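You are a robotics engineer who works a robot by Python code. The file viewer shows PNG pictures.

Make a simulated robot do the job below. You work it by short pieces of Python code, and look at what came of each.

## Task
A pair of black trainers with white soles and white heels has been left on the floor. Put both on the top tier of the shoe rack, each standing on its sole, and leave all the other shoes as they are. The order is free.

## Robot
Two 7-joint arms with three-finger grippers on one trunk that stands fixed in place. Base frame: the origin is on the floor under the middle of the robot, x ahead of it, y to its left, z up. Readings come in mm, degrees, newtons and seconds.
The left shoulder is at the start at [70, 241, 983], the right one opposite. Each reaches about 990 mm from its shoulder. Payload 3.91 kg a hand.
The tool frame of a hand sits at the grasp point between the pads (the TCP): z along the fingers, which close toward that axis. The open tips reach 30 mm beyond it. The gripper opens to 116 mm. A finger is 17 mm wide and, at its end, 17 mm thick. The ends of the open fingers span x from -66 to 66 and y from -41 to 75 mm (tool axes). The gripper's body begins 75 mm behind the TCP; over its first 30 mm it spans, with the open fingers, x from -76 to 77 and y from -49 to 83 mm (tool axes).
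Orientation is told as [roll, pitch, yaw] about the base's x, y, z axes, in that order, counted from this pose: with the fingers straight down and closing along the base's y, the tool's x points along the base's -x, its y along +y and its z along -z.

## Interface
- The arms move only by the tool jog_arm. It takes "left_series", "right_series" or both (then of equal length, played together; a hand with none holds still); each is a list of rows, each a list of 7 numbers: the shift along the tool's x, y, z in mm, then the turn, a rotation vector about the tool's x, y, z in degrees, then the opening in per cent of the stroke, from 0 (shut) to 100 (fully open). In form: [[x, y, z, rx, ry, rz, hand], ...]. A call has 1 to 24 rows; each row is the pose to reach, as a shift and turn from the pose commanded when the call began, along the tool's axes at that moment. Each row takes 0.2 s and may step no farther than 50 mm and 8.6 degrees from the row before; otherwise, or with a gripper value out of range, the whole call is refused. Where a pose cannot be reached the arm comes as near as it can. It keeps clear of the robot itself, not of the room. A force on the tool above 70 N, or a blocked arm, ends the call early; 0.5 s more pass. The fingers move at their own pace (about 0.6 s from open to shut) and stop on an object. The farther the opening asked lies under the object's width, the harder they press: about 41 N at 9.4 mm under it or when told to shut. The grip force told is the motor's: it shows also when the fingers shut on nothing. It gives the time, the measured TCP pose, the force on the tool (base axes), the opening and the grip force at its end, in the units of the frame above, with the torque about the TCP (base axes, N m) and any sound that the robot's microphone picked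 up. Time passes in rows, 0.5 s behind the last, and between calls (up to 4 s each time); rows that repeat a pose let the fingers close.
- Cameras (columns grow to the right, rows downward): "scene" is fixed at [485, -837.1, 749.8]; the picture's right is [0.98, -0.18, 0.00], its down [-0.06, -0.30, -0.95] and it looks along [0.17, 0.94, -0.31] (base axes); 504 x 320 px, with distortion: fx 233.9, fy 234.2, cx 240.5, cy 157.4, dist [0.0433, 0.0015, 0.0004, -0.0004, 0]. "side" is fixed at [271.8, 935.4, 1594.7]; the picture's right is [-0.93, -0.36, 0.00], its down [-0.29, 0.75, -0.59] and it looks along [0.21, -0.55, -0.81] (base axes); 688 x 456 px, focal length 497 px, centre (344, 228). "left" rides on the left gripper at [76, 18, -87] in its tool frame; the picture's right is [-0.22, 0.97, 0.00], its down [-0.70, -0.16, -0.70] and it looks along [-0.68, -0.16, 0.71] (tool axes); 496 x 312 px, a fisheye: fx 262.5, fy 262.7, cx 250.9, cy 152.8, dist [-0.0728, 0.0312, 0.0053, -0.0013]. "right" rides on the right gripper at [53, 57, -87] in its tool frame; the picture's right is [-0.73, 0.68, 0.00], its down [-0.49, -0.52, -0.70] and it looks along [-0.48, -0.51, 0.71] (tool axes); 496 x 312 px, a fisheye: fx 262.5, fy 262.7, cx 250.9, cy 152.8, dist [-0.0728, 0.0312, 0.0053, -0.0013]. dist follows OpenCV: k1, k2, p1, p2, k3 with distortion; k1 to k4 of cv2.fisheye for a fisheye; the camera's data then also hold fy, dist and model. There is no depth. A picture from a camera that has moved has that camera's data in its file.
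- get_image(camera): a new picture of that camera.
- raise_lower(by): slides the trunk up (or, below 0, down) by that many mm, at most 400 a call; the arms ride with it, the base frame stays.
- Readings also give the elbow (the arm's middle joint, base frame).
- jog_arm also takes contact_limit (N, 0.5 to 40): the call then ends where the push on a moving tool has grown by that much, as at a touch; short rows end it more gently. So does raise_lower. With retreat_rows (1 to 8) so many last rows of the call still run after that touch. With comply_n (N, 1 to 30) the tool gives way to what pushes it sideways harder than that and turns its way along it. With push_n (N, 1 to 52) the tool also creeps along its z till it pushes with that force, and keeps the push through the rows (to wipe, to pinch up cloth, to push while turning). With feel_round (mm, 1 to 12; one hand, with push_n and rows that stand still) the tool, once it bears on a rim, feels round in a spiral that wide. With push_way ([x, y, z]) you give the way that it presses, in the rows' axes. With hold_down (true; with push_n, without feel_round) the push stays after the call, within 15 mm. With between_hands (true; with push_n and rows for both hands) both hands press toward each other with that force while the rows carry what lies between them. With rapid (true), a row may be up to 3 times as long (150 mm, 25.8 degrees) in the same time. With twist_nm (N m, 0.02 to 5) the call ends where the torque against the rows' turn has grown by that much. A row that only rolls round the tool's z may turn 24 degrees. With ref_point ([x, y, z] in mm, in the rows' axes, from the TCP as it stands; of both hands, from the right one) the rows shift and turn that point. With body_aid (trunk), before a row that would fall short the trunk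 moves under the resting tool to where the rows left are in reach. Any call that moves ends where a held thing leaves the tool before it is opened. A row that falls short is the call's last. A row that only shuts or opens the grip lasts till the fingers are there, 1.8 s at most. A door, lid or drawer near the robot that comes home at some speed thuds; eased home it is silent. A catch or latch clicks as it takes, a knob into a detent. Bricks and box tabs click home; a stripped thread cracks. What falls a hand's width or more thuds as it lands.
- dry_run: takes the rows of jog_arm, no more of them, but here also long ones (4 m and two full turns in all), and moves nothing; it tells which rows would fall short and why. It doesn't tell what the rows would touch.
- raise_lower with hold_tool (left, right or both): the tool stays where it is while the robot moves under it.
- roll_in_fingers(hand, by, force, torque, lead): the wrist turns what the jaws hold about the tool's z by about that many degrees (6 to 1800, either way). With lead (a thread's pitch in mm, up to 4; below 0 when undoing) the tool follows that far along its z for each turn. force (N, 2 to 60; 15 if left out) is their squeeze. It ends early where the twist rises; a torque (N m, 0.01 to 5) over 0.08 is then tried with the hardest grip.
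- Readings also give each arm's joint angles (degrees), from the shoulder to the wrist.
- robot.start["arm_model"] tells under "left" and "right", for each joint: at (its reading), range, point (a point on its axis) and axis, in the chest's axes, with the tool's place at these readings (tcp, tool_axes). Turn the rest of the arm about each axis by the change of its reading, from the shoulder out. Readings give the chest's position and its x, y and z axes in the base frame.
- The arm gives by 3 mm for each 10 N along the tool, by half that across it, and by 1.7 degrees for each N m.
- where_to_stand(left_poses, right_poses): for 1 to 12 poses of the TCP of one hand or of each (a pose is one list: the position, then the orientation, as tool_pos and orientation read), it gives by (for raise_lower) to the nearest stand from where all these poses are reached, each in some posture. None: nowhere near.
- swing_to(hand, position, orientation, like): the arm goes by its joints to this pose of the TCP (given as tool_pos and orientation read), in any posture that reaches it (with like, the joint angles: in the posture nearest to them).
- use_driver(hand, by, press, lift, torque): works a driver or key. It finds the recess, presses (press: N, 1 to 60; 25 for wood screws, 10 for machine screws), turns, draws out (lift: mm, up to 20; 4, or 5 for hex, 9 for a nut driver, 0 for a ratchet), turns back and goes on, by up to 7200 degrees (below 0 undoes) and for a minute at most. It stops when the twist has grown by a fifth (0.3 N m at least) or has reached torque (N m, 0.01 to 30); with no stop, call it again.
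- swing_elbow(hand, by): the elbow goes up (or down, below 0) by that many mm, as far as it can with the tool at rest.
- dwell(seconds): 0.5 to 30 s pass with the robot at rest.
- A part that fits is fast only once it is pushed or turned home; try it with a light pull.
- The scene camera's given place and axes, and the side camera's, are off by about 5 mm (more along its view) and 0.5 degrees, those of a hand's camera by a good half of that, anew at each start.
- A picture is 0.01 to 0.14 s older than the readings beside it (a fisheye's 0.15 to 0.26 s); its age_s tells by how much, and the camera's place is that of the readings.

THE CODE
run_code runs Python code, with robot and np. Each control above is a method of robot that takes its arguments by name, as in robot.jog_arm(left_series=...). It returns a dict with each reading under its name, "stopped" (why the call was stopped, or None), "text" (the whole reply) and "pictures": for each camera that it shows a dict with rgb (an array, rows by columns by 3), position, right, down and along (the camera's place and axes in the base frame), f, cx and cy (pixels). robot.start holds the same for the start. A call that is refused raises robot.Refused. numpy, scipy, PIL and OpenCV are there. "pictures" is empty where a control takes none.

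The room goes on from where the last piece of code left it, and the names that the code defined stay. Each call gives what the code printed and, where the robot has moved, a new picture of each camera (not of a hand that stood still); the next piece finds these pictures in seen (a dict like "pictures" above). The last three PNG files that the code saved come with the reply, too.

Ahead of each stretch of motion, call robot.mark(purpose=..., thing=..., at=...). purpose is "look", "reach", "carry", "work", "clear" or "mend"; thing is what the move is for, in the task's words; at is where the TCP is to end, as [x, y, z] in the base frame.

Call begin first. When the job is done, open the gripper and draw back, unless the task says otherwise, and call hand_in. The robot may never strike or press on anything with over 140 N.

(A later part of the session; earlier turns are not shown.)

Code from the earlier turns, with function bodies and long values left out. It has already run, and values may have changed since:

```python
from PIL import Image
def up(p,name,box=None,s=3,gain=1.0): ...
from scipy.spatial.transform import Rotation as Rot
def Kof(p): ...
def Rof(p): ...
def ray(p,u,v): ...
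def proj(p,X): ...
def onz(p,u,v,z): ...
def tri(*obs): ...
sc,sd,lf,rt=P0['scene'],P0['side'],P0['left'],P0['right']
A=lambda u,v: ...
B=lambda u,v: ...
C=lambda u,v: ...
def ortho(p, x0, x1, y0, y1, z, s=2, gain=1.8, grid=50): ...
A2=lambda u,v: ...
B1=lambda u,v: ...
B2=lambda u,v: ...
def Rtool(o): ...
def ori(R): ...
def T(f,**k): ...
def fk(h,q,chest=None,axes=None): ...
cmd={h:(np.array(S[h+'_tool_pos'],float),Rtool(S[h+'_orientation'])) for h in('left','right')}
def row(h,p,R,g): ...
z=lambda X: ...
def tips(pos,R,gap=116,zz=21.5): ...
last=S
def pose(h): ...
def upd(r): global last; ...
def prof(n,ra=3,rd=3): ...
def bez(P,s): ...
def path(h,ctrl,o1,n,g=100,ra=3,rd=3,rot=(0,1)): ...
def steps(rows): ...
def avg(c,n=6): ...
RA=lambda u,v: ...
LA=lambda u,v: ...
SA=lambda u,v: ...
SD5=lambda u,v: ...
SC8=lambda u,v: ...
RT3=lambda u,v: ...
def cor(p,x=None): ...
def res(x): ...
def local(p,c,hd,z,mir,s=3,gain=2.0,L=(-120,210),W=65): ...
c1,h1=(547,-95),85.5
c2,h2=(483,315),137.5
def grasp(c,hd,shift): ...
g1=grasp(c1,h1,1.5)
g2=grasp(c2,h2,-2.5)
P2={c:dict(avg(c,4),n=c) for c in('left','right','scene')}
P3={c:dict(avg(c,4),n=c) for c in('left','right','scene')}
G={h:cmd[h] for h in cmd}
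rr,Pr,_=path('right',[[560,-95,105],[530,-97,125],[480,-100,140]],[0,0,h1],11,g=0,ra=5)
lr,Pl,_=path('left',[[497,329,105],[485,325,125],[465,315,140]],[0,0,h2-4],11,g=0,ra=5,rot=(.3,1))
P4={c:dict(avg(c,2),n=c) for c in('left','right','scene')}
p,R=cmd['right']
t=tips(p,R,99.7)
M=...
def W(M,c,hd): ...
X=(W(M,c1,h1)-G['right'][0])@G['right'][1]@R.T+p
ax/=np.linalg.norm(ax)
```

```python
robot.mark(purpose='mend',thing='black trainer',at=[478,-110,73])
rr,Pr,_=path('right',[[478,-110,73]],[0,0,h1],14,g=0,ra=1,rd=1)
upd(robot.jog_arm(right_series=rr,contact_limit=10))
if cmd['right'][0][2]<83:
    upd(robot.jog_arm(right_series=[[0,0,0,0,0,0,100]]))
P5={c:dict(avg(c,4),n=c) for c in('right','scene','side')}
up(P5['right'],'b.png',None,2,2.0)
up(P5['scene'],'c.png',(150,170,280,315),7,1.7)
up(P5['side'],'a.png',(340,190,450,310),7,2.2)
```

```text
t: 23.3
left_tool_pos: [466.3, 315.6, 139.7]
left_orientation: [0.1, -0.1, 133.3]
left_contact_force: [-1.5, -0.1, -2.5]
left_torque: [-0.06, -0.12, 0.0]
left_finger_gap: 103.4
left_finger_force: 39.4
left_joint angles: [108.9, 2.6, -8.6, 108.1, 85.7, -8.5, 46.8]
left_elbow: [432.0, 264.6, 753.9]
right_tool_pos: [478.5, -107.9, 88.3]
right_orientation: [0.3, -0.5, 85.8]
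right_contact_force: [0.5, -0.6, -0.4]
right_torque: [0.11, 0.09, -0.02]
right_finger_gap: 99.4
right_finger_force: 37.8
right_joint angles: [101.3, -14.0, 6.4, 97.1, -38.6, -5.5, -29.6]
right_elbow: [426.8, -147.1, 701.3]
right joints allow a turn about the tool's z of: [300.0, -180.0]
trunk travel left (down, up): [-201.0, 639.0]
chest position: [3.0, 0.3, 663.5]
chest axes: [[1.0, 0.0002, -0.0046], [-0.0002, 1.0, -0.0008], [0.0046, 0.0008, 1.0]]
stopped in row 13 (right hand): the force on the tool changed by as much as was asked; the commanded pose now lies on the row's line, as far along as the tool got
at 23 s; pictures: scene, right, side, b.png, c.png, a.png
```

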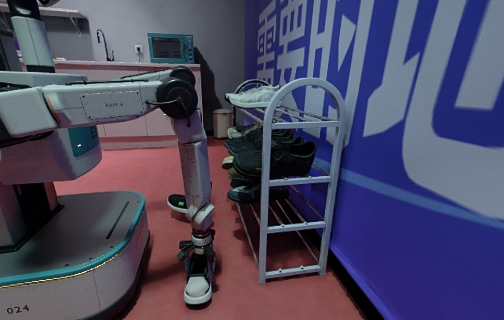

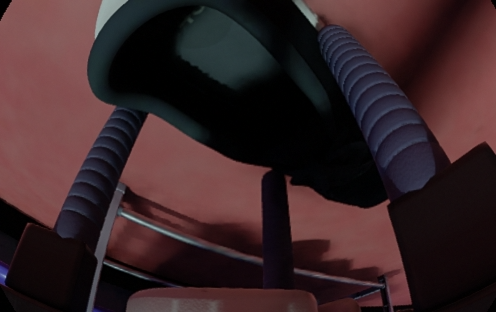

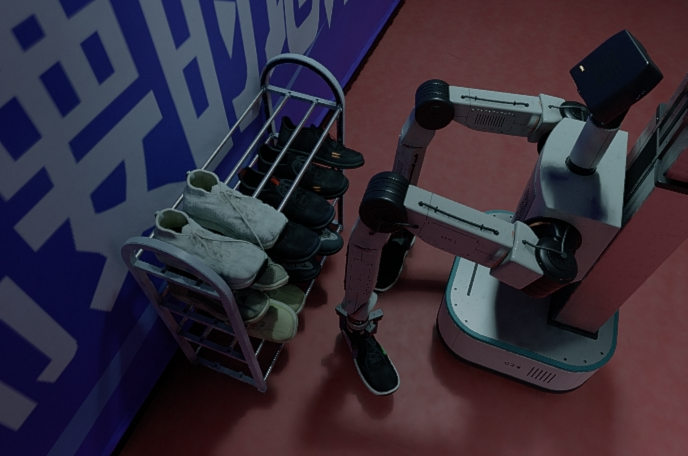

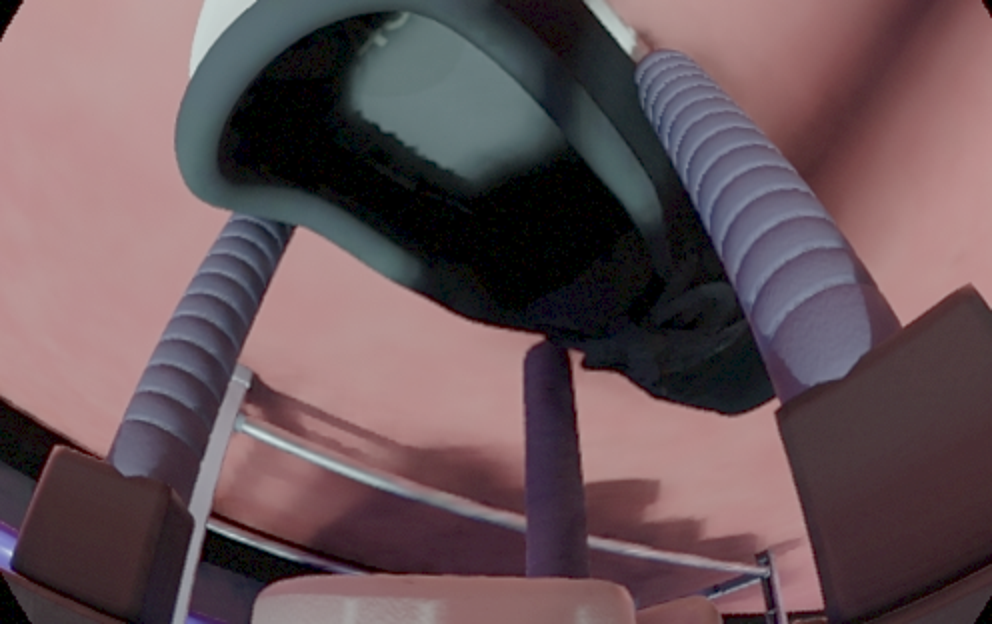

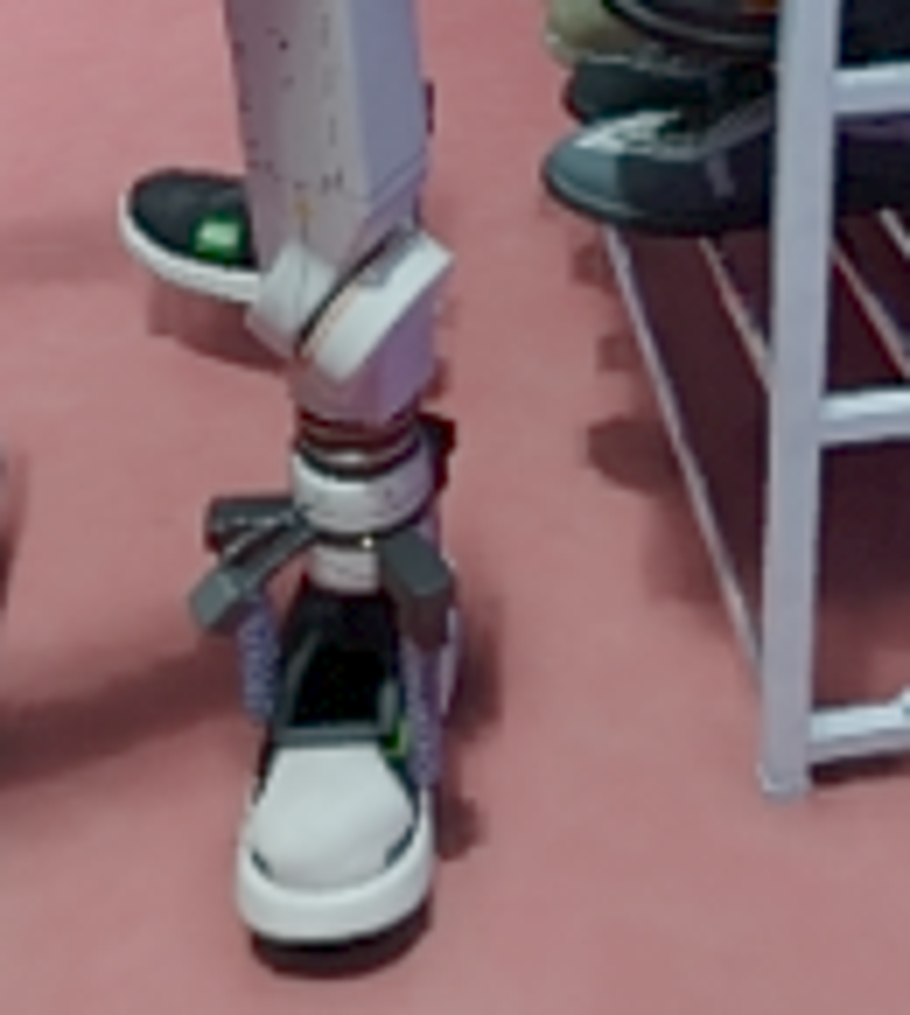

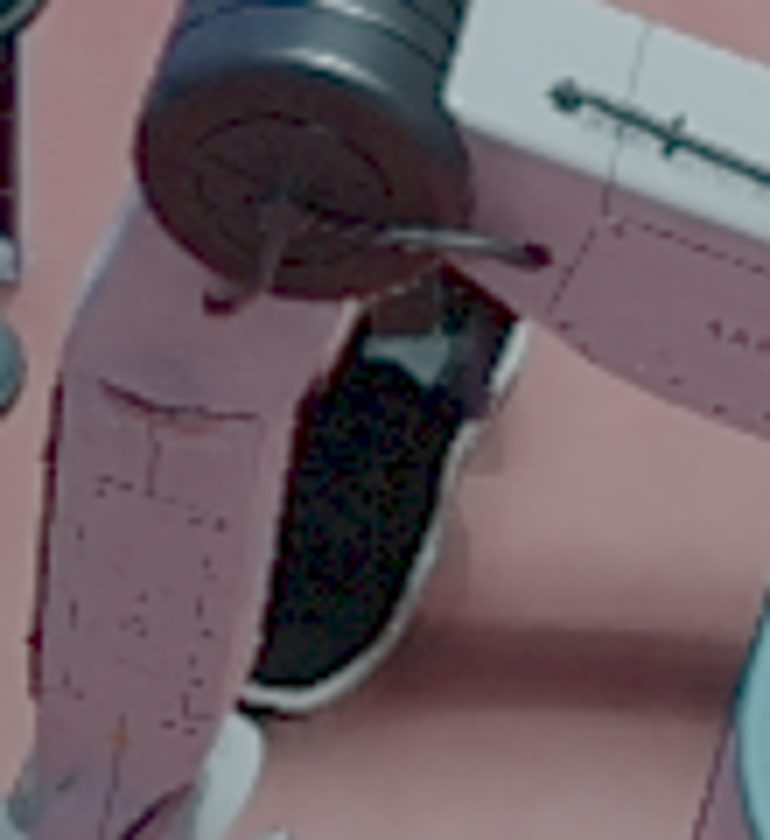

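```python
upd(robot.jog_arm(right_series=[[0,0,1,0,0,0,88],[0,0,2,0,0,0,92],[0,0,2,0,0,0,100]]))
P5={c:dict(avg(c,4),n=c) for c in('right','scene','side')}
c3,h3=(465,-106),85.5
Image.fromarray(np.vstack([local(P5['right'],c3,h3,72,1),local(P2['right'],c1,h1,72,1),local(P5['right'],c3,h3,34,1),local(P2['right'],c1,h1,34,1)])).save('a.png')
Image.fromarray(np.vstack([local(P5['side'],c3,h3,30,1),local(sd,c1,h1,30,1),local(P5['scene'],c3,h3,30,1),local(sc,c1,h1,30,1)])).save('b.png')
```

```text
t: 24.4
left_tool_pos: [466.4, 315.3, 139.8]
left_orientation: [0.1, -0.1, 133.2]
left_contact_force: [0.0, -0.2, -4.1]
left_torque: [-0.05, -0.18, -0.03]
left_finger_gap: 103.4
left_finger_force: 39.8
left_joint angles: [108.9, 2.5, -8.6, 108.1, 85.6, -8.5, 46.9]
left_elbow: [432.0, 264.6, 753.9]
right_tool_pos: [477.8, -107.9, 87.0]
right_orientation: [-0.3, -0.1, 85.6]
right_contact_force: [-0.6, 0.0, -0.1]
right_torque: [-0.04, -0.05, -0.02]
right_finger_gap: 116.1
right_finger_force: 0.1
right_joint angles: [101.0, -15.1, 5.6, 97.1, -38.4, -4.6, -29.1]
right_elbow: [426.1, -140.2, 701.6]
right joints allow a turn about the tool's z of: [300.0, -180.0]
trunk travel left (down, up): [-201.0, 639.0]
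chest position: [2.9, 0.3, 663.6]
chest axes: [[1.0, 0.0, -0.0045], [0.0, 1.0, -0.0009], [0.0045, 0.0009, 1.0]]
at 24 s; pictures: scene, right, side, a.png, b.png
```

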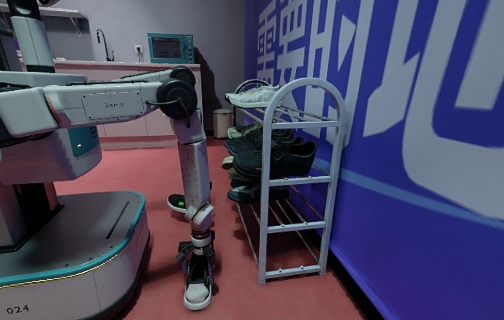

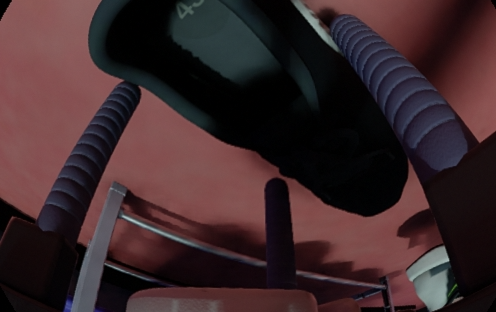

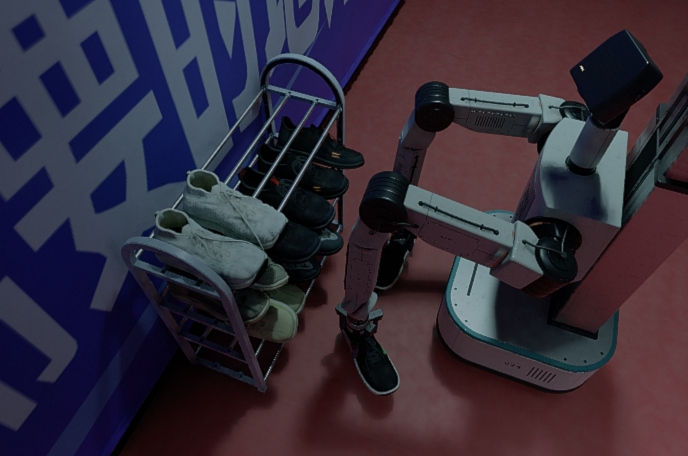

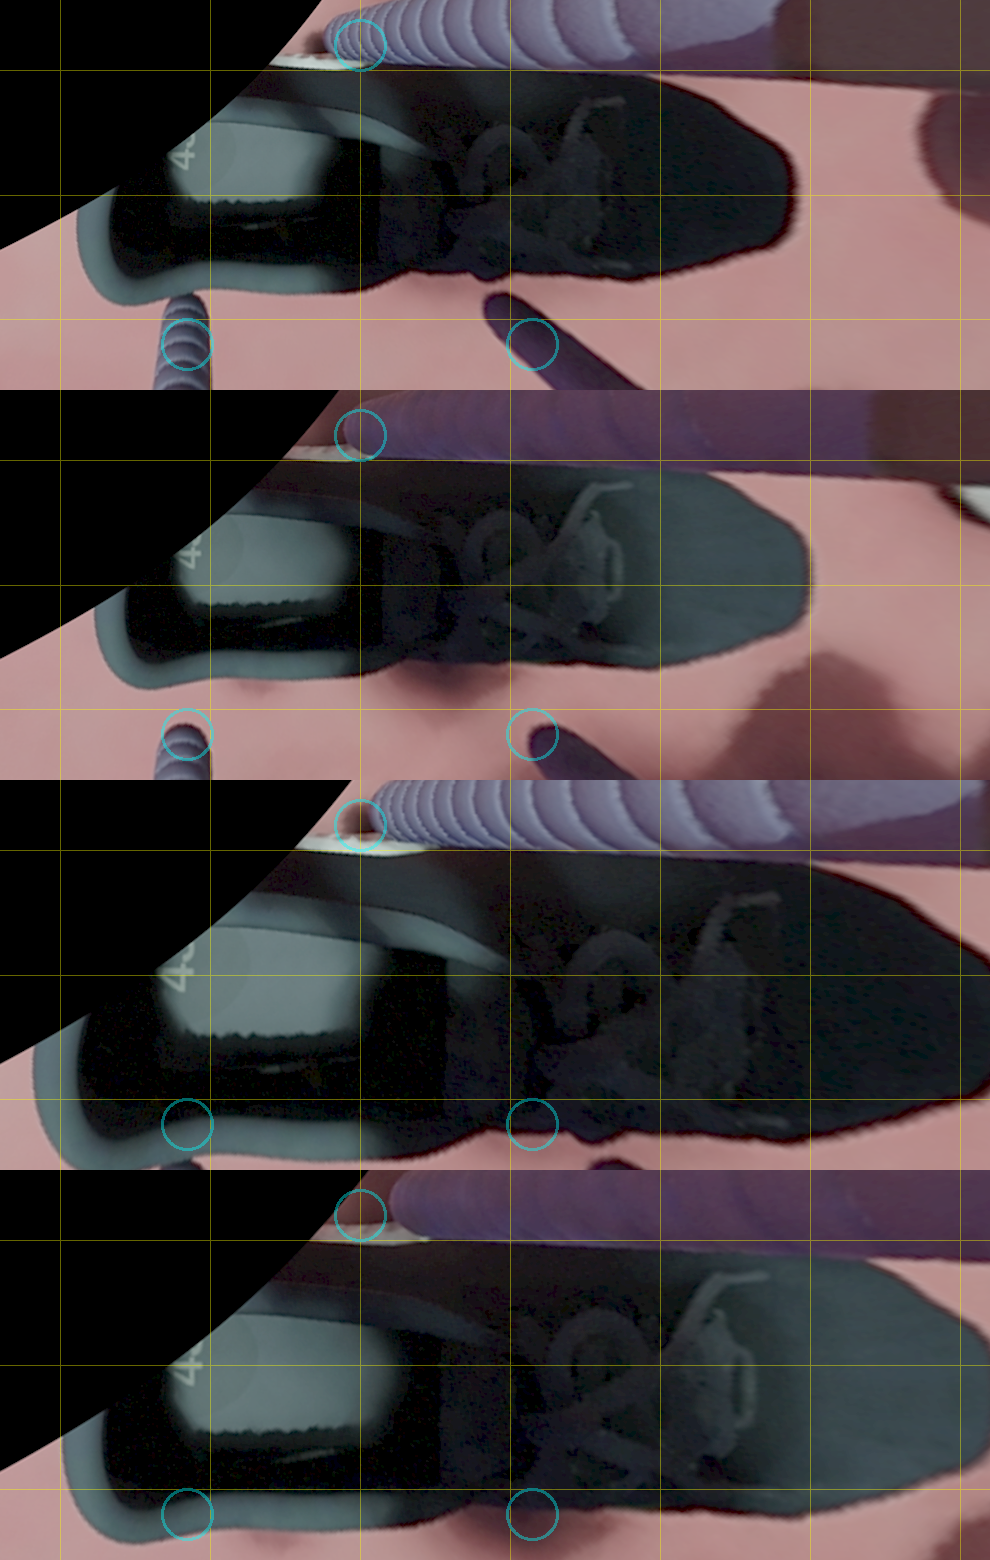

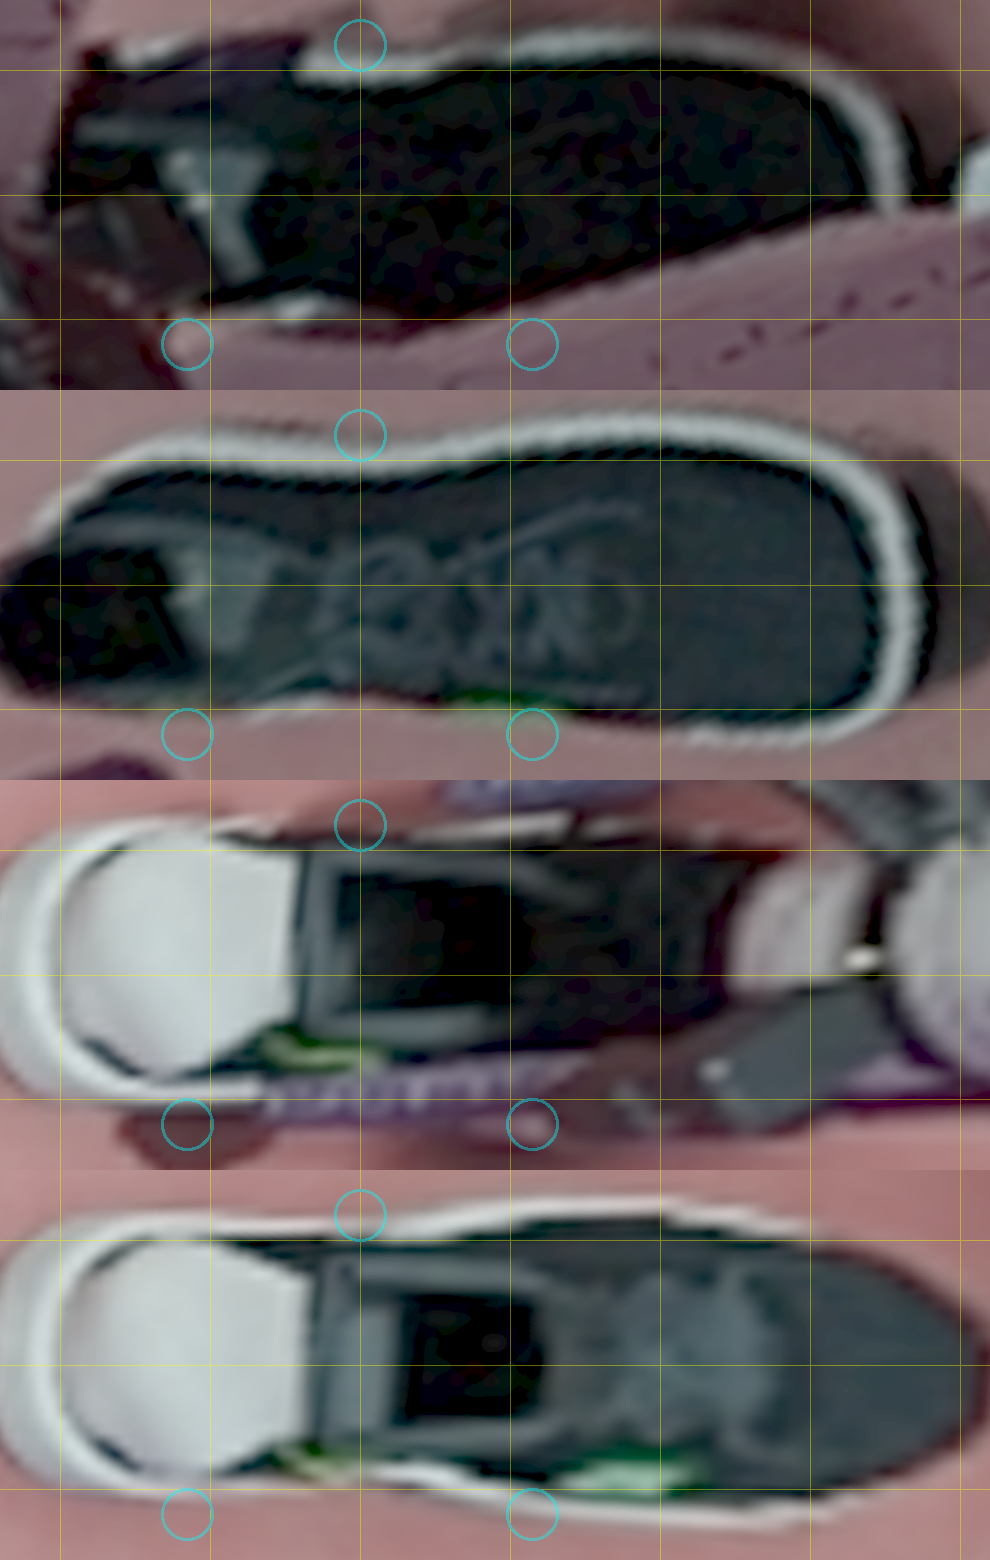

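```python
c3,h3=(464.5,-108),84.7
g3=np.array([444.4,-116.2]);p0=cmd['right'][0]
zs=[94,107,121,130,135,137,138,137,135,131,122,111,105]
us=[0,0,.02,.09,.21,.345,.48,.615,.75,.875,.965,1,1]
rr=[row('right',[*(p0[:2]+(g3-p0[:2])*u),zz],Rtool([0,0,85.6+(h3+60-85.6)*u]),100) for zz,u in zip(zs,us)]
print(steps(rr))
d=T(robot.dry_run,right_series=rr+[row('right',[*g3,69],Rtool([0,0,h3+60]),100)])
if 'every row is in reach' in d['text']:
    robot.mark(purpose='mend',thing='black trainer',at=[444,-116,69])
    upd(robot.jog_arm(right_series=rr))
    P6={c:dict(avg(c,4),n=c) for c in('right',)}
    c4=np.array(c3)-10*np.array([.092,.996])
    Image.fromarray(np.vstack([local(P6['right'],c4,h3,72,1),local(P2['left'],c2,h2,72,-1),local(P6['right'],c4,h3,40,1),local(P2['left'],c2,h2,40,-1)])).save('a.png')
    up(np.vstack([P6['right']['rgb'],P2['left']['rgb'][:,::-1]]),'b.png',None,2,2.0)
```

```text
(np.float64(14.01691050124813), np.float64(7.978510818933682))
every row is in reach
t: 27.5
left_tool_pos: [466.4, 315.3, 139.8]
left_orientation: [0.1, -0.1, 133.2]
left_contact_force: [-0.1, 0.8, -3.1]
left_torque: [-0.05, -0.13, 0.03]
left_finger_gap: 103.4
left_finger_force: 39.8
left_joint angles: [108.9, 2.5, -8.6, 108.1, 85.6, -8.5, 46.9]
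left_elbow: [432.0, 264.6, 753.9]
right_tool_pos: [445.1, -115.1, 103.9]
right_orientation: [0.3, -0.3, 144.8]
right_contact_force: [1.1, -1.1, 0.1]
right_torque: [0.0, -0.02, 0.0]
right_finger_gap: 116.1
right_finger_force: 0.0
right_joint angles: [104.7, -18.9, 3.8, 104.5, -67.1, 1.3, -59.1]
right_elbow: [419.0, -116.5, 725.0]
right joints allow a turn about the tool's z of: [360.0, -30.0]
trunk travel left (down, up): [-201.0, 639.0]
chest position: [2.9, 0.4, 663.6]
chest axes: [[1.0, 0.0, -0.0044], [0.0, 1.0, -0.001], [0.0044, 0.001, 1.0]]
at 27 s; pictures: scene, right, side, a.png, b.png
```

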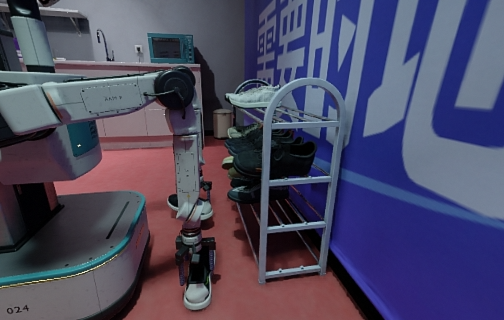

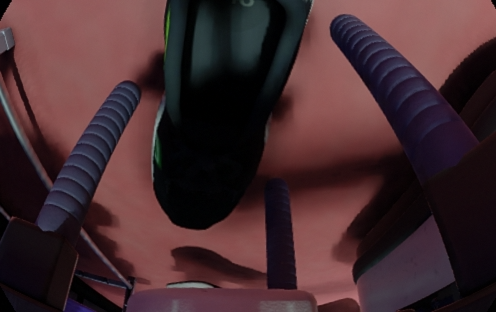

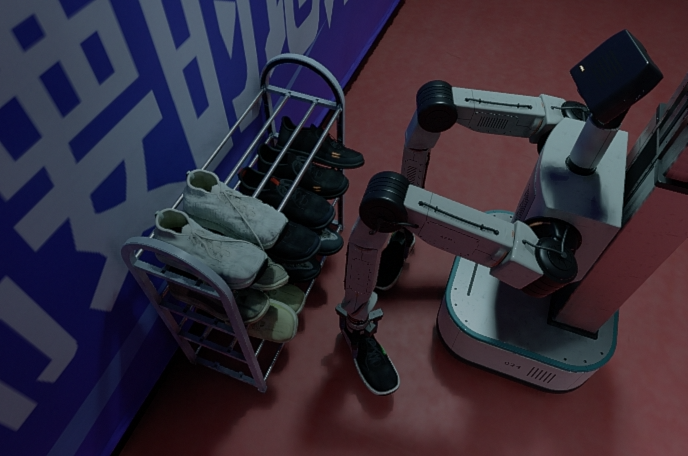

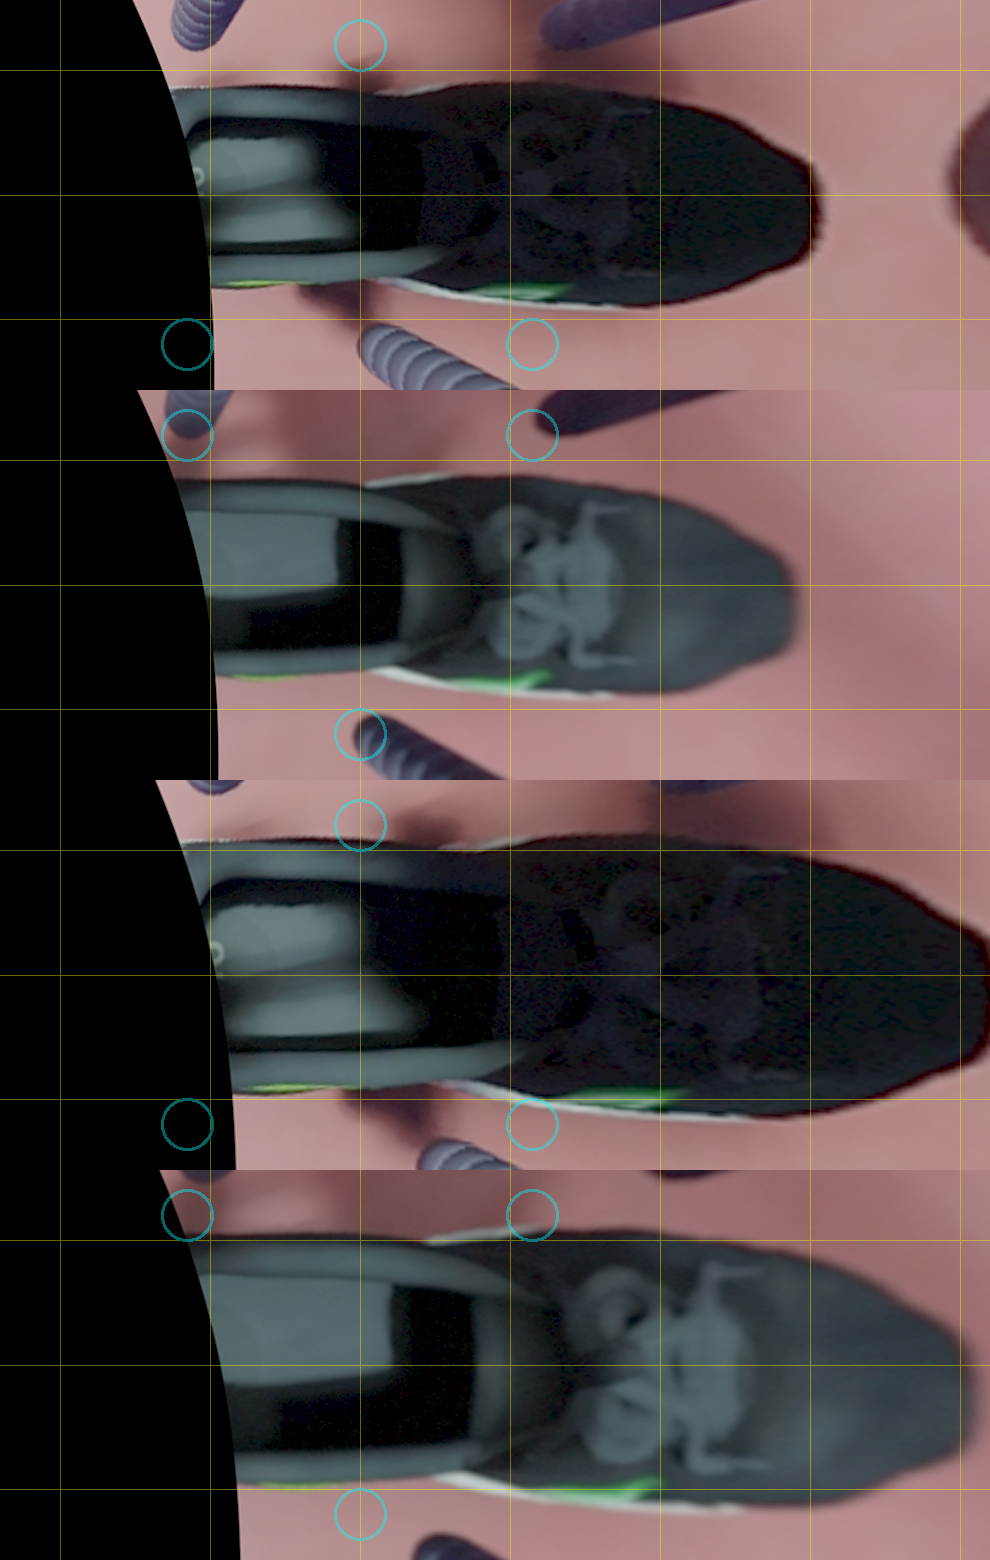

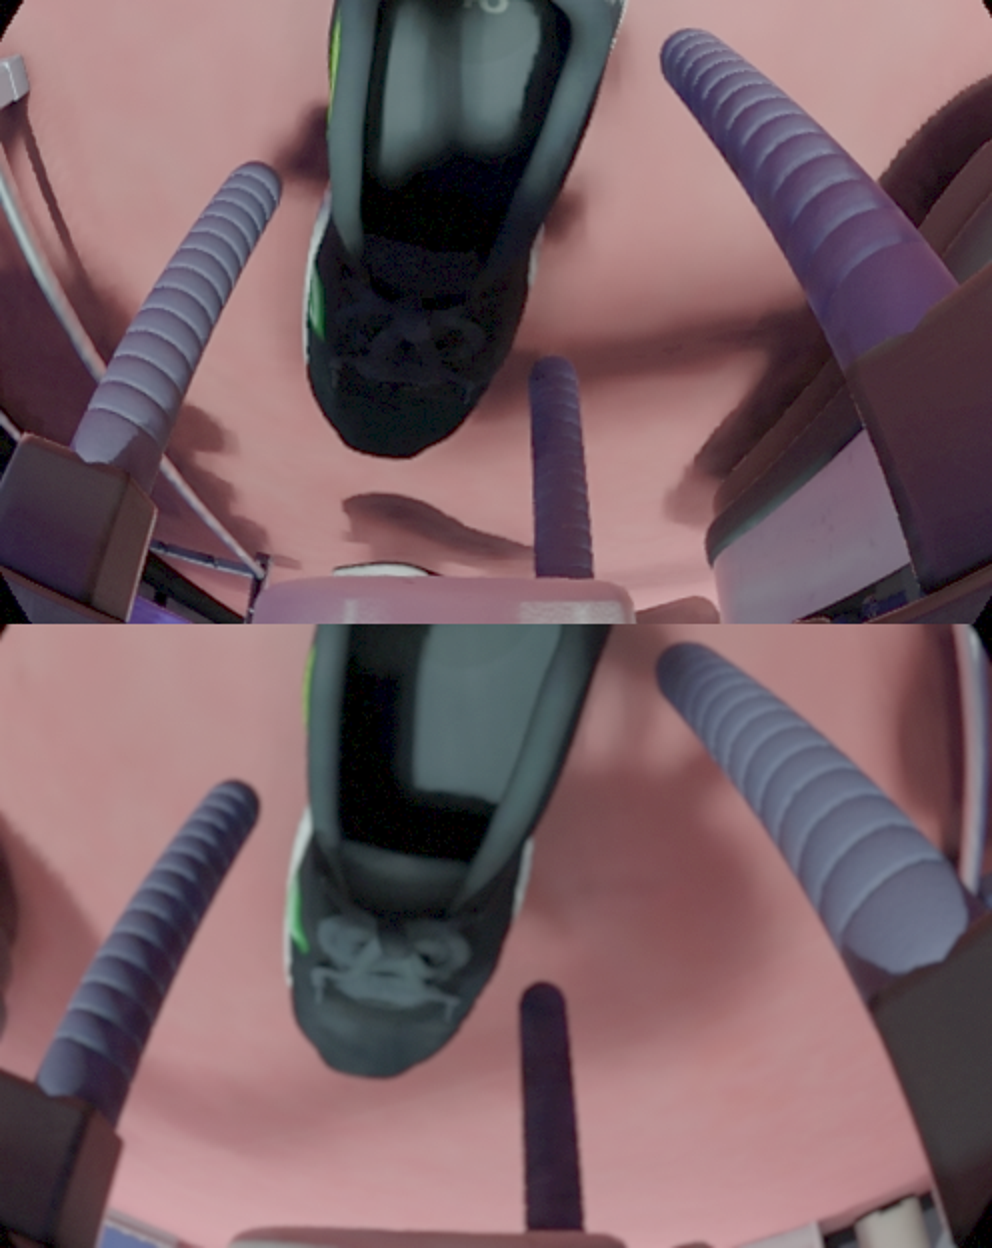

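```python
rr,Pr,_=path('right',[[444.6,-116,69]],[0,0,h3+60],8,ra=1,rd=1)
upd(robot.jog_arm(right_series=rr,contact_limit=8))
if cmd['right'][0][2]<74:
    upd(robot.jog_arm(right_series=[[0,0,0,0,0,0,0]]*2))
    G['right']=cmd['right']
    P7={'right':dict(avg('right',3),n='right')}
    if last['right_finger_gap']>95:
        robot.mark(purpose='carry',thing='pair of black trainers',at=[775,0,692])
        rr,Pr,_=path('right',[[445,-116,110],[460,-116,140]],[0,0,h3+60],8,g=0,ra=4)
        upd(robot.jog_arm(right_series=rr))
        P8={c:dict(avg(c,3),n=c) for c in ('right','left')}
        up(np.vstack([np.hstack([P7['right']['rgb'],P8['right']['rgb']]),np.hstack([P3['left']['rgb'],P8['left']['rgb']])]),'b.png',None,2,2.0)
```

```text
t: 29.4
left_tool_pos: [466.4, 315.3, 139.7]
left_orientation: [0.1, -0.1, 133.2]
left_contact_force: [-0.3, -0.2, -3.5]
left_torque: [-0.07, -0.18, -0.03]
left_finger_gap: 103.4
left_finger_force: 39.3
left_joint angles: [108.9, 2.5, -8.6, 108.1, 85.6, -8.5, 46.9]
left_elbow: [432.0, 264.6, 753.9]
right_tool_pos: [445.0, -116.3, 69.8]
right_orientation: [0.1, 0.1, 144.7]
right_contact_force: [-0.2, -0.2, -0.7]
right_torque: [0.0, 0.03, 0.01]
right_finger_gap: 116.1
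right_finger_force: 0.1
right_joint angles: [99.2, -22.5, -0.4, 100.1, -66.0, 4.7, -59.1]
right_elbow: [409.3, -99.8, 687.3]
right joints allow a turn about the tool's z of: [360.0, -120.0]
trunk travel left (down, up): [-201.0, 639.0]
chest position: [2.9, 0.4, 663.6]
chest axes: [[1.0, 0.0, -0.0044], [0.0, 1.0, -0.0011], [0.0044, 0.0011, 1.0]]
t: 30.6
left_tool_pos: [466.3, 315.4, 139.8]
left_orientation: [0.1, -0.1, 133.2]
left_contact_force: [-0.4, -0.8, -3.1]
left_mean force: [0.09, -0.14, -3.33]
left_torque: [-0.09, -0.18, -0.01]
left_finger_gap: 103.4
left_finger_force: 39.6
left_joint angles: [108.9, 2.5, -8.6, 108.1, 85.6, -8.5, 46.9]
left_elbow: [428.9, 259.8, 753.8]
right_tool_pos: [444.6, -116.1, 70.3]
right_orientation: [-0.2, 0.0, 144.9]
right_contact_force: [-3.0, 3.2, 6.9]
right_mean force: [0.32, 0.06, 2.32]
right_torque: [-0.55, 0.37, -0.16]
right_finger_gap: 104.6
right_finger_force: 40.0
right_joint angles: [99.2, -23.1, -1.0, 100.4, -66.0, 6.0, -59.2]
right_elbow: [410.7, -97.1, 688.7]
right joints allow a turn about the tool's z of: [360.0, -120.0]
trunk travel left (down, up): [-201.0, 639.0]
chest position: [2.8, 0.4, 663.6]
chest axes: [[1.0, 0.0, -0.0042], [0.0, 1.0, -0.001], [0.0042, 0.001, 1.0]]
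t: 32.5
left_tool_pos: [466.4, 315.3, 139.8]
left_orientation: [0.1, -0.1, 133.2]
left_contact_force: [0.8, 0.6, -2.8]
left_torque: [-0.07, -0.13, 0.0]
left_finger_gap: 103.4
left_finger_force: 40.1
left_joint angles: [108.9, 2.5, -8.6, 108.1, 85.6, -8.5, 46.8]
left_elbow: [428.6, 258.6, 756.2]
right_tool_pos: [459.2, -116.8, 139.3]
right_orientation: [0.1, 0.1, 144.5]
right_contact_force: [-0.3, 0.5, -3.3]
right_torque: [-0.18, 0.1, 0.0]
right_finger_gap: 104.6
right_finger_force: 40.0
right_joint angles: [109.5, -12.3, 9.1, 107.1, -67.4, -5.9, -59.7]
right_elbow: [419.1, -154.8, 754.4]
right joints allow a turn about the tool's z of: [290.0, -130.0]
trunk travel left (down, up): [-201.0, 639.0]
chest position: [3.0, 0.2, 663.6]
chest axes: [[1.0, 0.0, -0.0046], [0.0, 1.0, -0.0008], [0.0046, 0.0008, 1.0]]
at 33 s; pictures: scene, right, side, b.png
```

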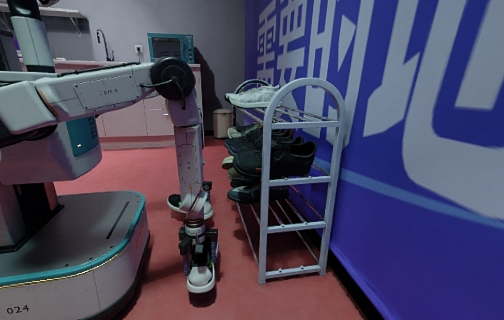

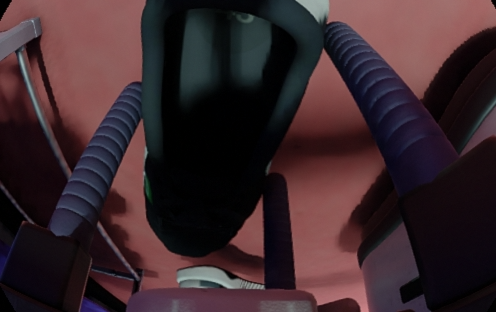

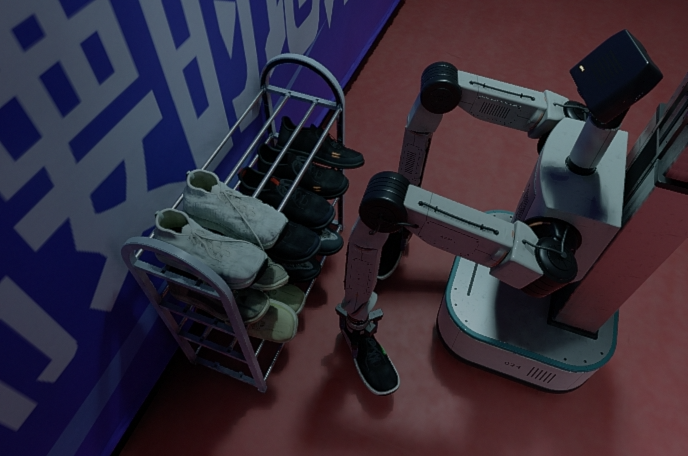

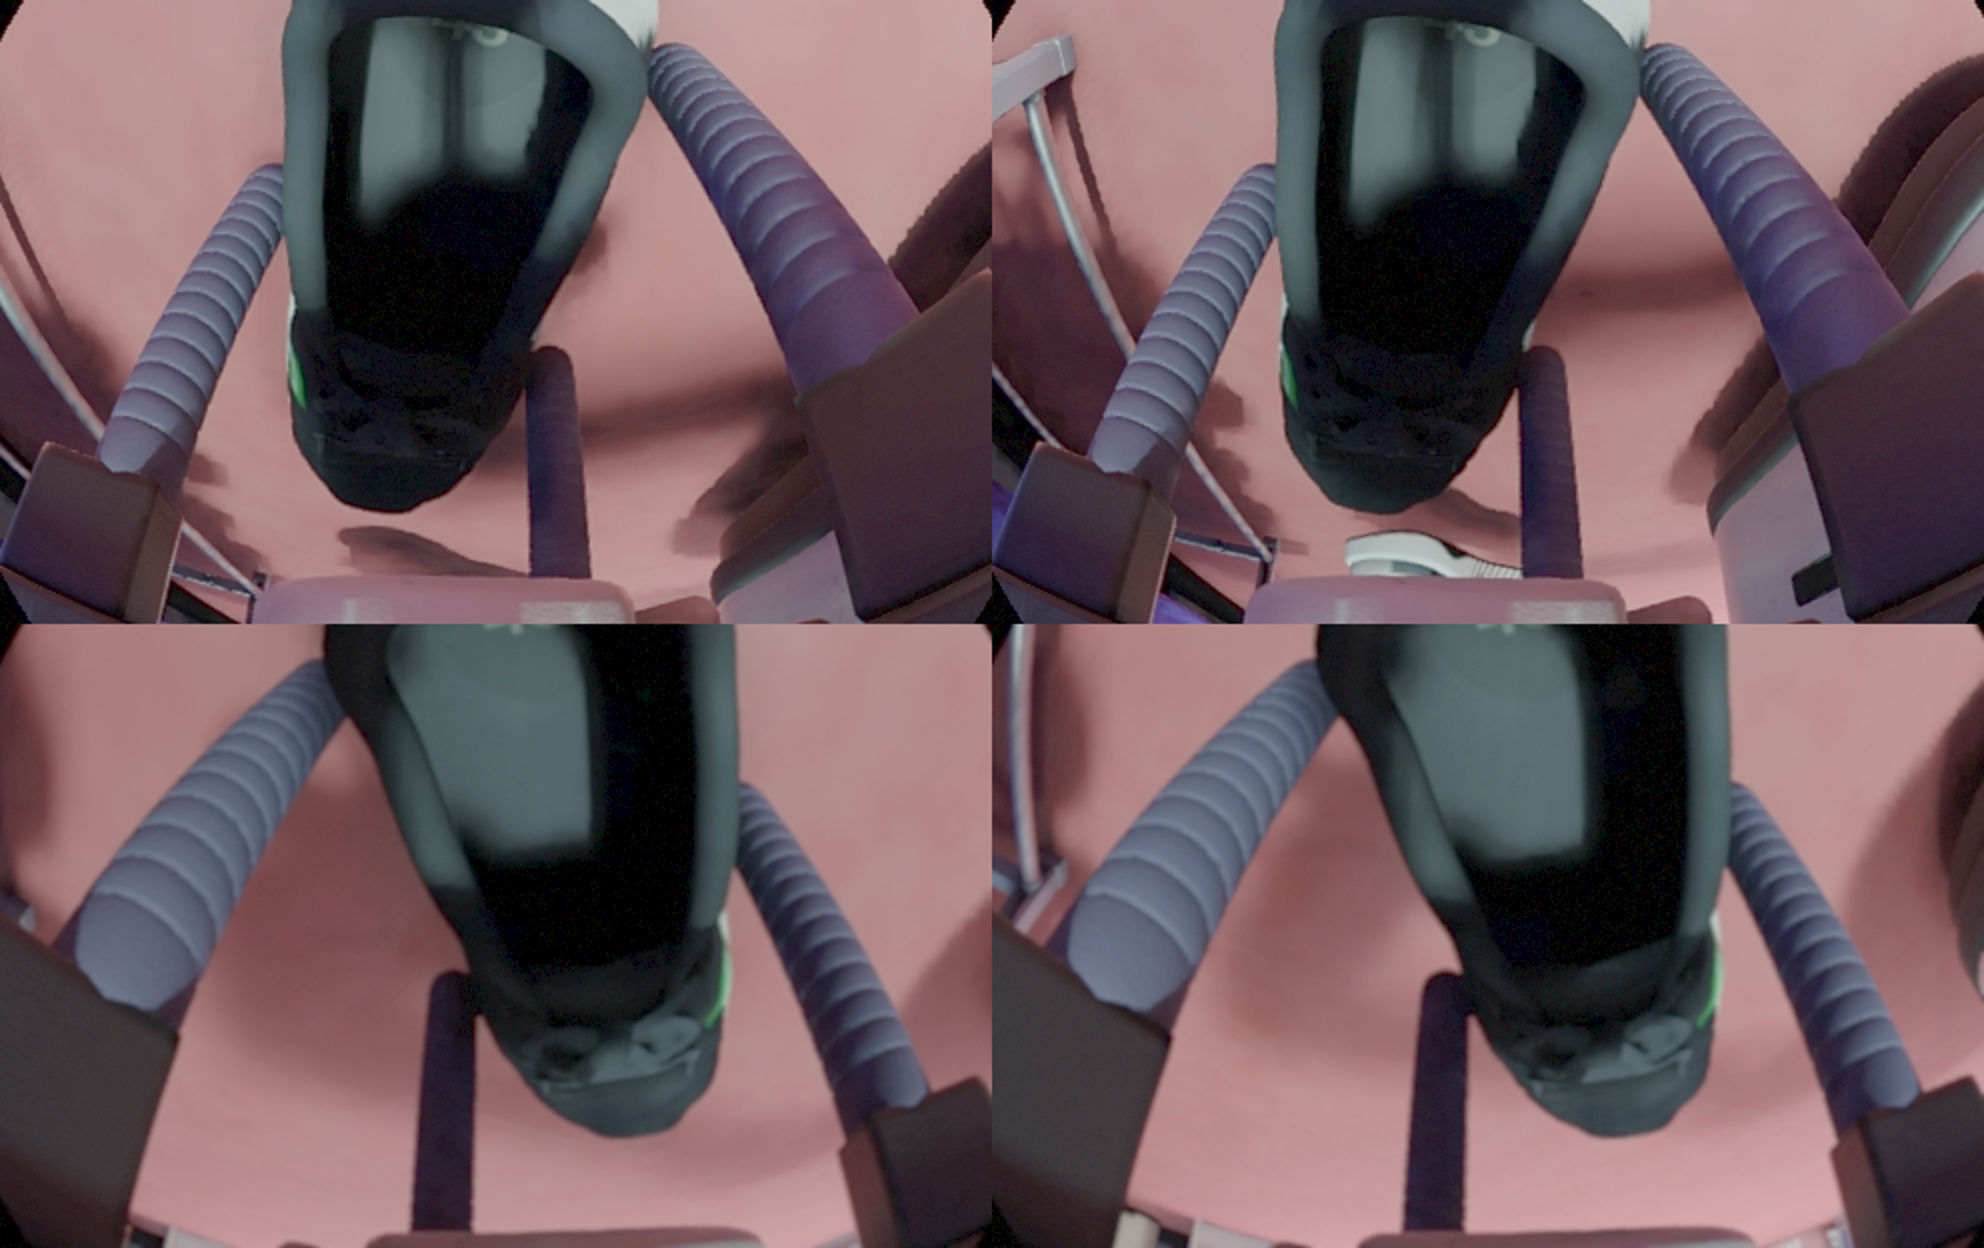

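```python
upd(robot.raise_lower(by=300))
BOX={'tier3':([598,-120,430],[950,530,545]),'tier3b':([660,-120,430],[950,530,590]),'top':([692,-145,0],[960,555,623]),'archR':([688,-148,0],[960,-120,765]),'whitetoe':([630,290,620],[960,535,705]),'white':([730,290,620],[960,555,765]),'wall':([1000,-900,0],[1100,900,2000])}
def shoe_pts(h,p,yaw):
    hd=yaw-(60 if h=='right' else 0); m=-19 if h=='right' else 19
    pts=np.array([[a,m+b*w,zz-70] for a,w in[(-97,15),(-75,45),(-30,45),(30,48),(90,55),(150,52),(185,35),(200,10)] for b in(-1,0,1) for zz in(0,40)],float)
    return Rot.from_euler('z',hd,degrees=True).apply(pts)+p
def clear(h,P,O):
    out={}
    for n,(lo,hi) in BOX.items():
        out[n]=round(min(np.linalg.norm(np.maximum(0,np.maximum(lo-X,X-hi)),axis=1).min() for X in (np.vstack([shoe_pts(h,p,o[2]),tips(p,Rtool(o),133)]) for p,o in zip(P,O))))
    return out
rr,Pr,Or=path('right',[[450,-90,760],[440,-11,800],[720,-11,790],[768,-11,760],[768,-11,712]],[0,0,60],24,g=0,ra=3,rd=5,rot=(0.05,.72))
lr,Pl,Ol=path('left',[[440,300,640],[420,230,760],[520,185,760]],[0,0,0],24,g=0,ra=3,rd=5)
print(np.c_[Pr,Or[:,2],Pl,Ol[:,2]],steps(rr),steps(lr));print(clear('right',Pr,Or),clear('left',Pl,Ol))
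print(min(np.linalg.norm(shoe_pts('right',a,b[2])[:,None]-shoe_pts('left',c,d[2])[None],axis=2).min() for a,b,c,d in zip(Pr,Or,Pl,Ol)))
d=T(robot.dry_run,right_series=rr,left_series=lr)
```

```text
t: 37.0
left_tool_pos: [466.1, 315.4, 440.5]
left_orientation: [0.1, -0.1, 133.2]
left_contact_force: [-0.3, -1.2, -2.7]
left_torque: [-0.1, -0.16, -0.03]
left_finger_gap: 103.4
left_finger_force: 39.8
left_joint angles: [109.1, 4.0, -7.6, 108.1, 83.2, -6.9, 47.4]
left_elbow: [427.6, 272.9, 1056.8]
right_tool_pos: [458.9, -116.0, 438.6]
right_orientation: [0.1, 0.1, 144.4]
right_contact_force: [0.8, 0.2, -3.7]
right_torque: [-0.16, 0.08, -0.01]
right_finger_gap: 104.6
right_finger_force: 39.8
right_joint angles: [109.5, -12.5, 9.0, 107.2, -67.5, -5.7, -59.4]
right_elbow: [422.9, -155.6, 1052.8]
trunk travel left (down, up): [-501.0, 339.0]
chest position: [4.8, 1.5, 964.3]
chest axes: [[1.0, 0.0, -0.0047], [0.0, 1.0, -0.0008], [0.0047, 0.0008, 1.0]]
[[ 458.7 -115.4  446.3  144.4  465.5  315.   445.3  131.5]
 [ 458.3 -114.   461.7  144.4  464.2  314.2  455.   128.2]
 [ 457.6 -111.6  484.7  141.3  462.3  312.7  469.5  123.2]
 [ 456.9 -107.9  515.4  135.   459.7  310.4  488.9  116.5]
 [ 456.6 -103.5  545.9  128.7  457.3  307.7  508.1  109.9]
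 [ 456.9  -98.4  576.4  122.4  454.8  304.6  527.3  103.2]
 [ 458.4  -92.4  606.6  116.1  452.5  301.   546.5   96.6]
 [ 461.5  -85.4  636.5  109.8  450.4  297.   565.5   89.9]
 [ 467.2  -77.4  665.8  103.5  448.5  292.4  584.5   83.2]
 [ 476.7  -68.3  693.7   97.2  446.9  287.3  603.4   76.6]
 [ 491.4  -58.5  719.    90.9  445.7  281.6  622.1   69.9]
 [ 511.8  -48.7  739.8   84.6  445.   275.3  640.6   63.3]
 [ 537.   -39.7  755.2   78.3  445.   268.2  658.9   56.6]
 [ 565.2  -32.1  765.2   72.   445.9  260.5  676.9   49.9]
 [ 594.9  -25.9  770.8   65.7  448.1  251.8  694.4   43.3]
 [ 625.3  -21.1  772.9   60.   452.   242.3  711.    36.6]
 [ 655.9  -17.3  772.1   60.   458.1  231.8  726.4   30. ]
 [ 686.4  -14.5  768.4   60.   467.1  220.7  739.8   23.3]
 [ 716.4  -12.5  761.4   60.   479.3  209.4  750.1   16.7]
 [ 740.3  -11.5  751.8   60.   491.6  200.4  755.8   11.1]
 [ 756.9  -11.1  739.9   60.   502.5  193.8  758.6    6.7]
 [ 765.4  -11.   727.1   60.   511.2  189.2  759.7    3.3]
 [ 767.8  -11.   717.1   60.   517.   186.4  760.     1.1]
 [ 768.   -11.   712.    60.   520.   185.   760.     0. ]] (np.float64(30.883708951600866), np.float64(6.298515574229181)) (np.float64(19.60895445996344), np.float64(6.660011603696247))
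{'tier3': 0, 'tier3b': 22, 'top': 19, 'archR': 25, 'whitetoe': 231, 'white': 254, 'wall': 32} {'tier3': 58, 'tier3b': 71, 'top': 62, 'archR': 273, 'whitetoe': 0, 'white': 52, 'wall': 280}
129.53336749884136
every row is in reach
at 37 s; pictures: scene, right, left, side
```

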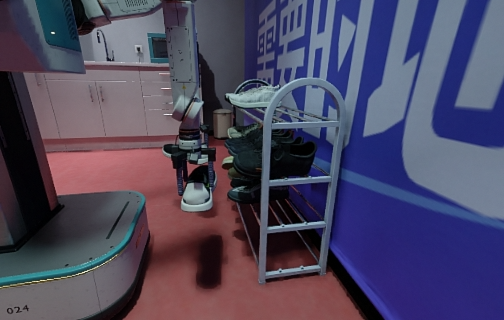

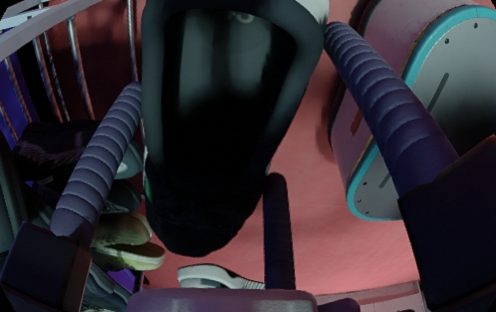

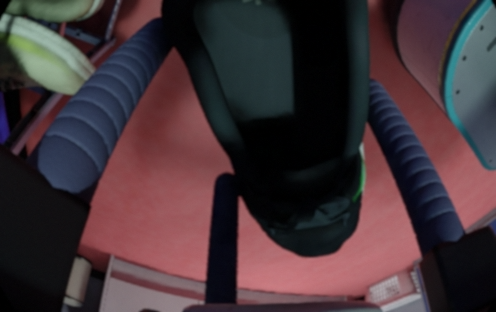

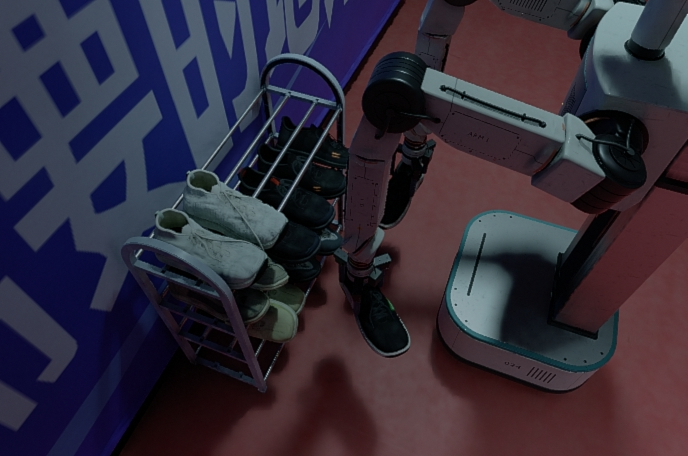

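```python
rr,Pr,Or=path('right',[[415,-100,760],[415,0,810],[720,0,790],[768,0,760],[768,0,712]],[0,0,60],24,g=0,ra=3,rd=5,rot=(0.17,.78))
lr,Pl,Ol=path('left',[[395,305,660],[365,230,775],[480,190,780]],[0,0,0],24,g=0,ra=3,rd=5,rot=(0.04,1))
print(np.c_[Pr,Or[:,2],Pl,Ol[:,2]],steps(rr),steps(lr));print(clear('right',Pr,Or),clear('left',Pl,Ol))
print(min(np.linalg.norm(shoe_pts('right',a,b[2])[:,None]-shoe_pts('left',c,d[2])[None],axis=2).min() for a,b,c,d in zip(Pr,Or,Pl,Ol)))
d=T(robot.dry_run,right_series=rr,left_series=lr)
```

```text
[[ 457.8 -115.6  446.6  144.4  464.5  315.2  445.5  133.2]
 [ 455.7 -114.6  462.5  144.4  461.3  314.6  455.5  133.2]
 [ 452.5 -112.7  486.3  144.4  456.5  313.5  470.4  128.3]
 [ 448.7 -109.5  518.1  144.4  450.1  311.8  490.4  121.4]
 [ 445.4 -105.3  549.8  143.7  443.9  309.6  510.3  114.5]
 [ 443.1 -100.   581.5  136.8  437.8  307.   530.3  107.5]
 [ 442.4  -93.5  613.   129.9  431.9  303.9  550.2  100.6]
 [ 444.   -85.6  644.1  123.   426.3  300.2  570.1   93.7]
 [ 449.2  -76.3  674.5  116.   420.9  296.   590.    86.7]
 [ 459.4  -65.6  703.   109.1  416.   291.3  609.8   79.8]
 [ 475.9  -54.1  728.   102.2  411.6  285.8  629.6   72.8]
 [ 498.7  -42.8  747.6   95.3  407.8  279.7  649.3   65.9]
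 [ 525.9  -32.8  761.3   88.4  405.   272.7  668.9   59. ]
 [ 555.7  -24.3  769.9   81.4  403.4  264.8  688.3   52. ]
 [ 586.8  -17.4  774.4   74.5  403.4  256.   707.4   45.1]
 [ 618.5  -11.9  775.6   67.6  405.7  246.   725.7   38.2]
 [ 650.3   -7.6  774.1   60.7  411.3  235.1  742.7   31.2]
 [ 682.    -4.3  769.8   60.   420.8  223.5  757.4   24.3]
 [ 713.2   -1.9  762.4   60.   434.4  212.2  768.5   17.3]
 [ 738.1   -0.7  752.7   60.   448.3  203.7  774.8   11.6]
 [ 755.8   -0.1  740.7   60.   460.6  197.7  777.9    6.9]
 [ 765.1   -0.   727.7   60.   470.2  193.6  779.3    3.5]
 [ 767.7   -0.   717.4   60.   476.7  191.2  779.8    1.2]
 [ 768.     0.   712.    60.   480.   190.   780.     0. ]] (np.float64(32.17598203242495), np.float64(6.9180426918441045)) (np.float64(21.00472523084442), np.float64(6.937512427507198))
{'tier3': 36, 'tier3b': 52, 'top': 19, 'archR': 40, 'whitetoe': 210, 'white': 226, 'wall': 32} {'tier3': 62, 'tier3b': 115, 'top': 88, 'archR': 283, 'whitetoe': 10, 'white': 80, 'wall': 320}
116.99682253992754
every row is in reach
at 37 s; pictures: scene, side
```

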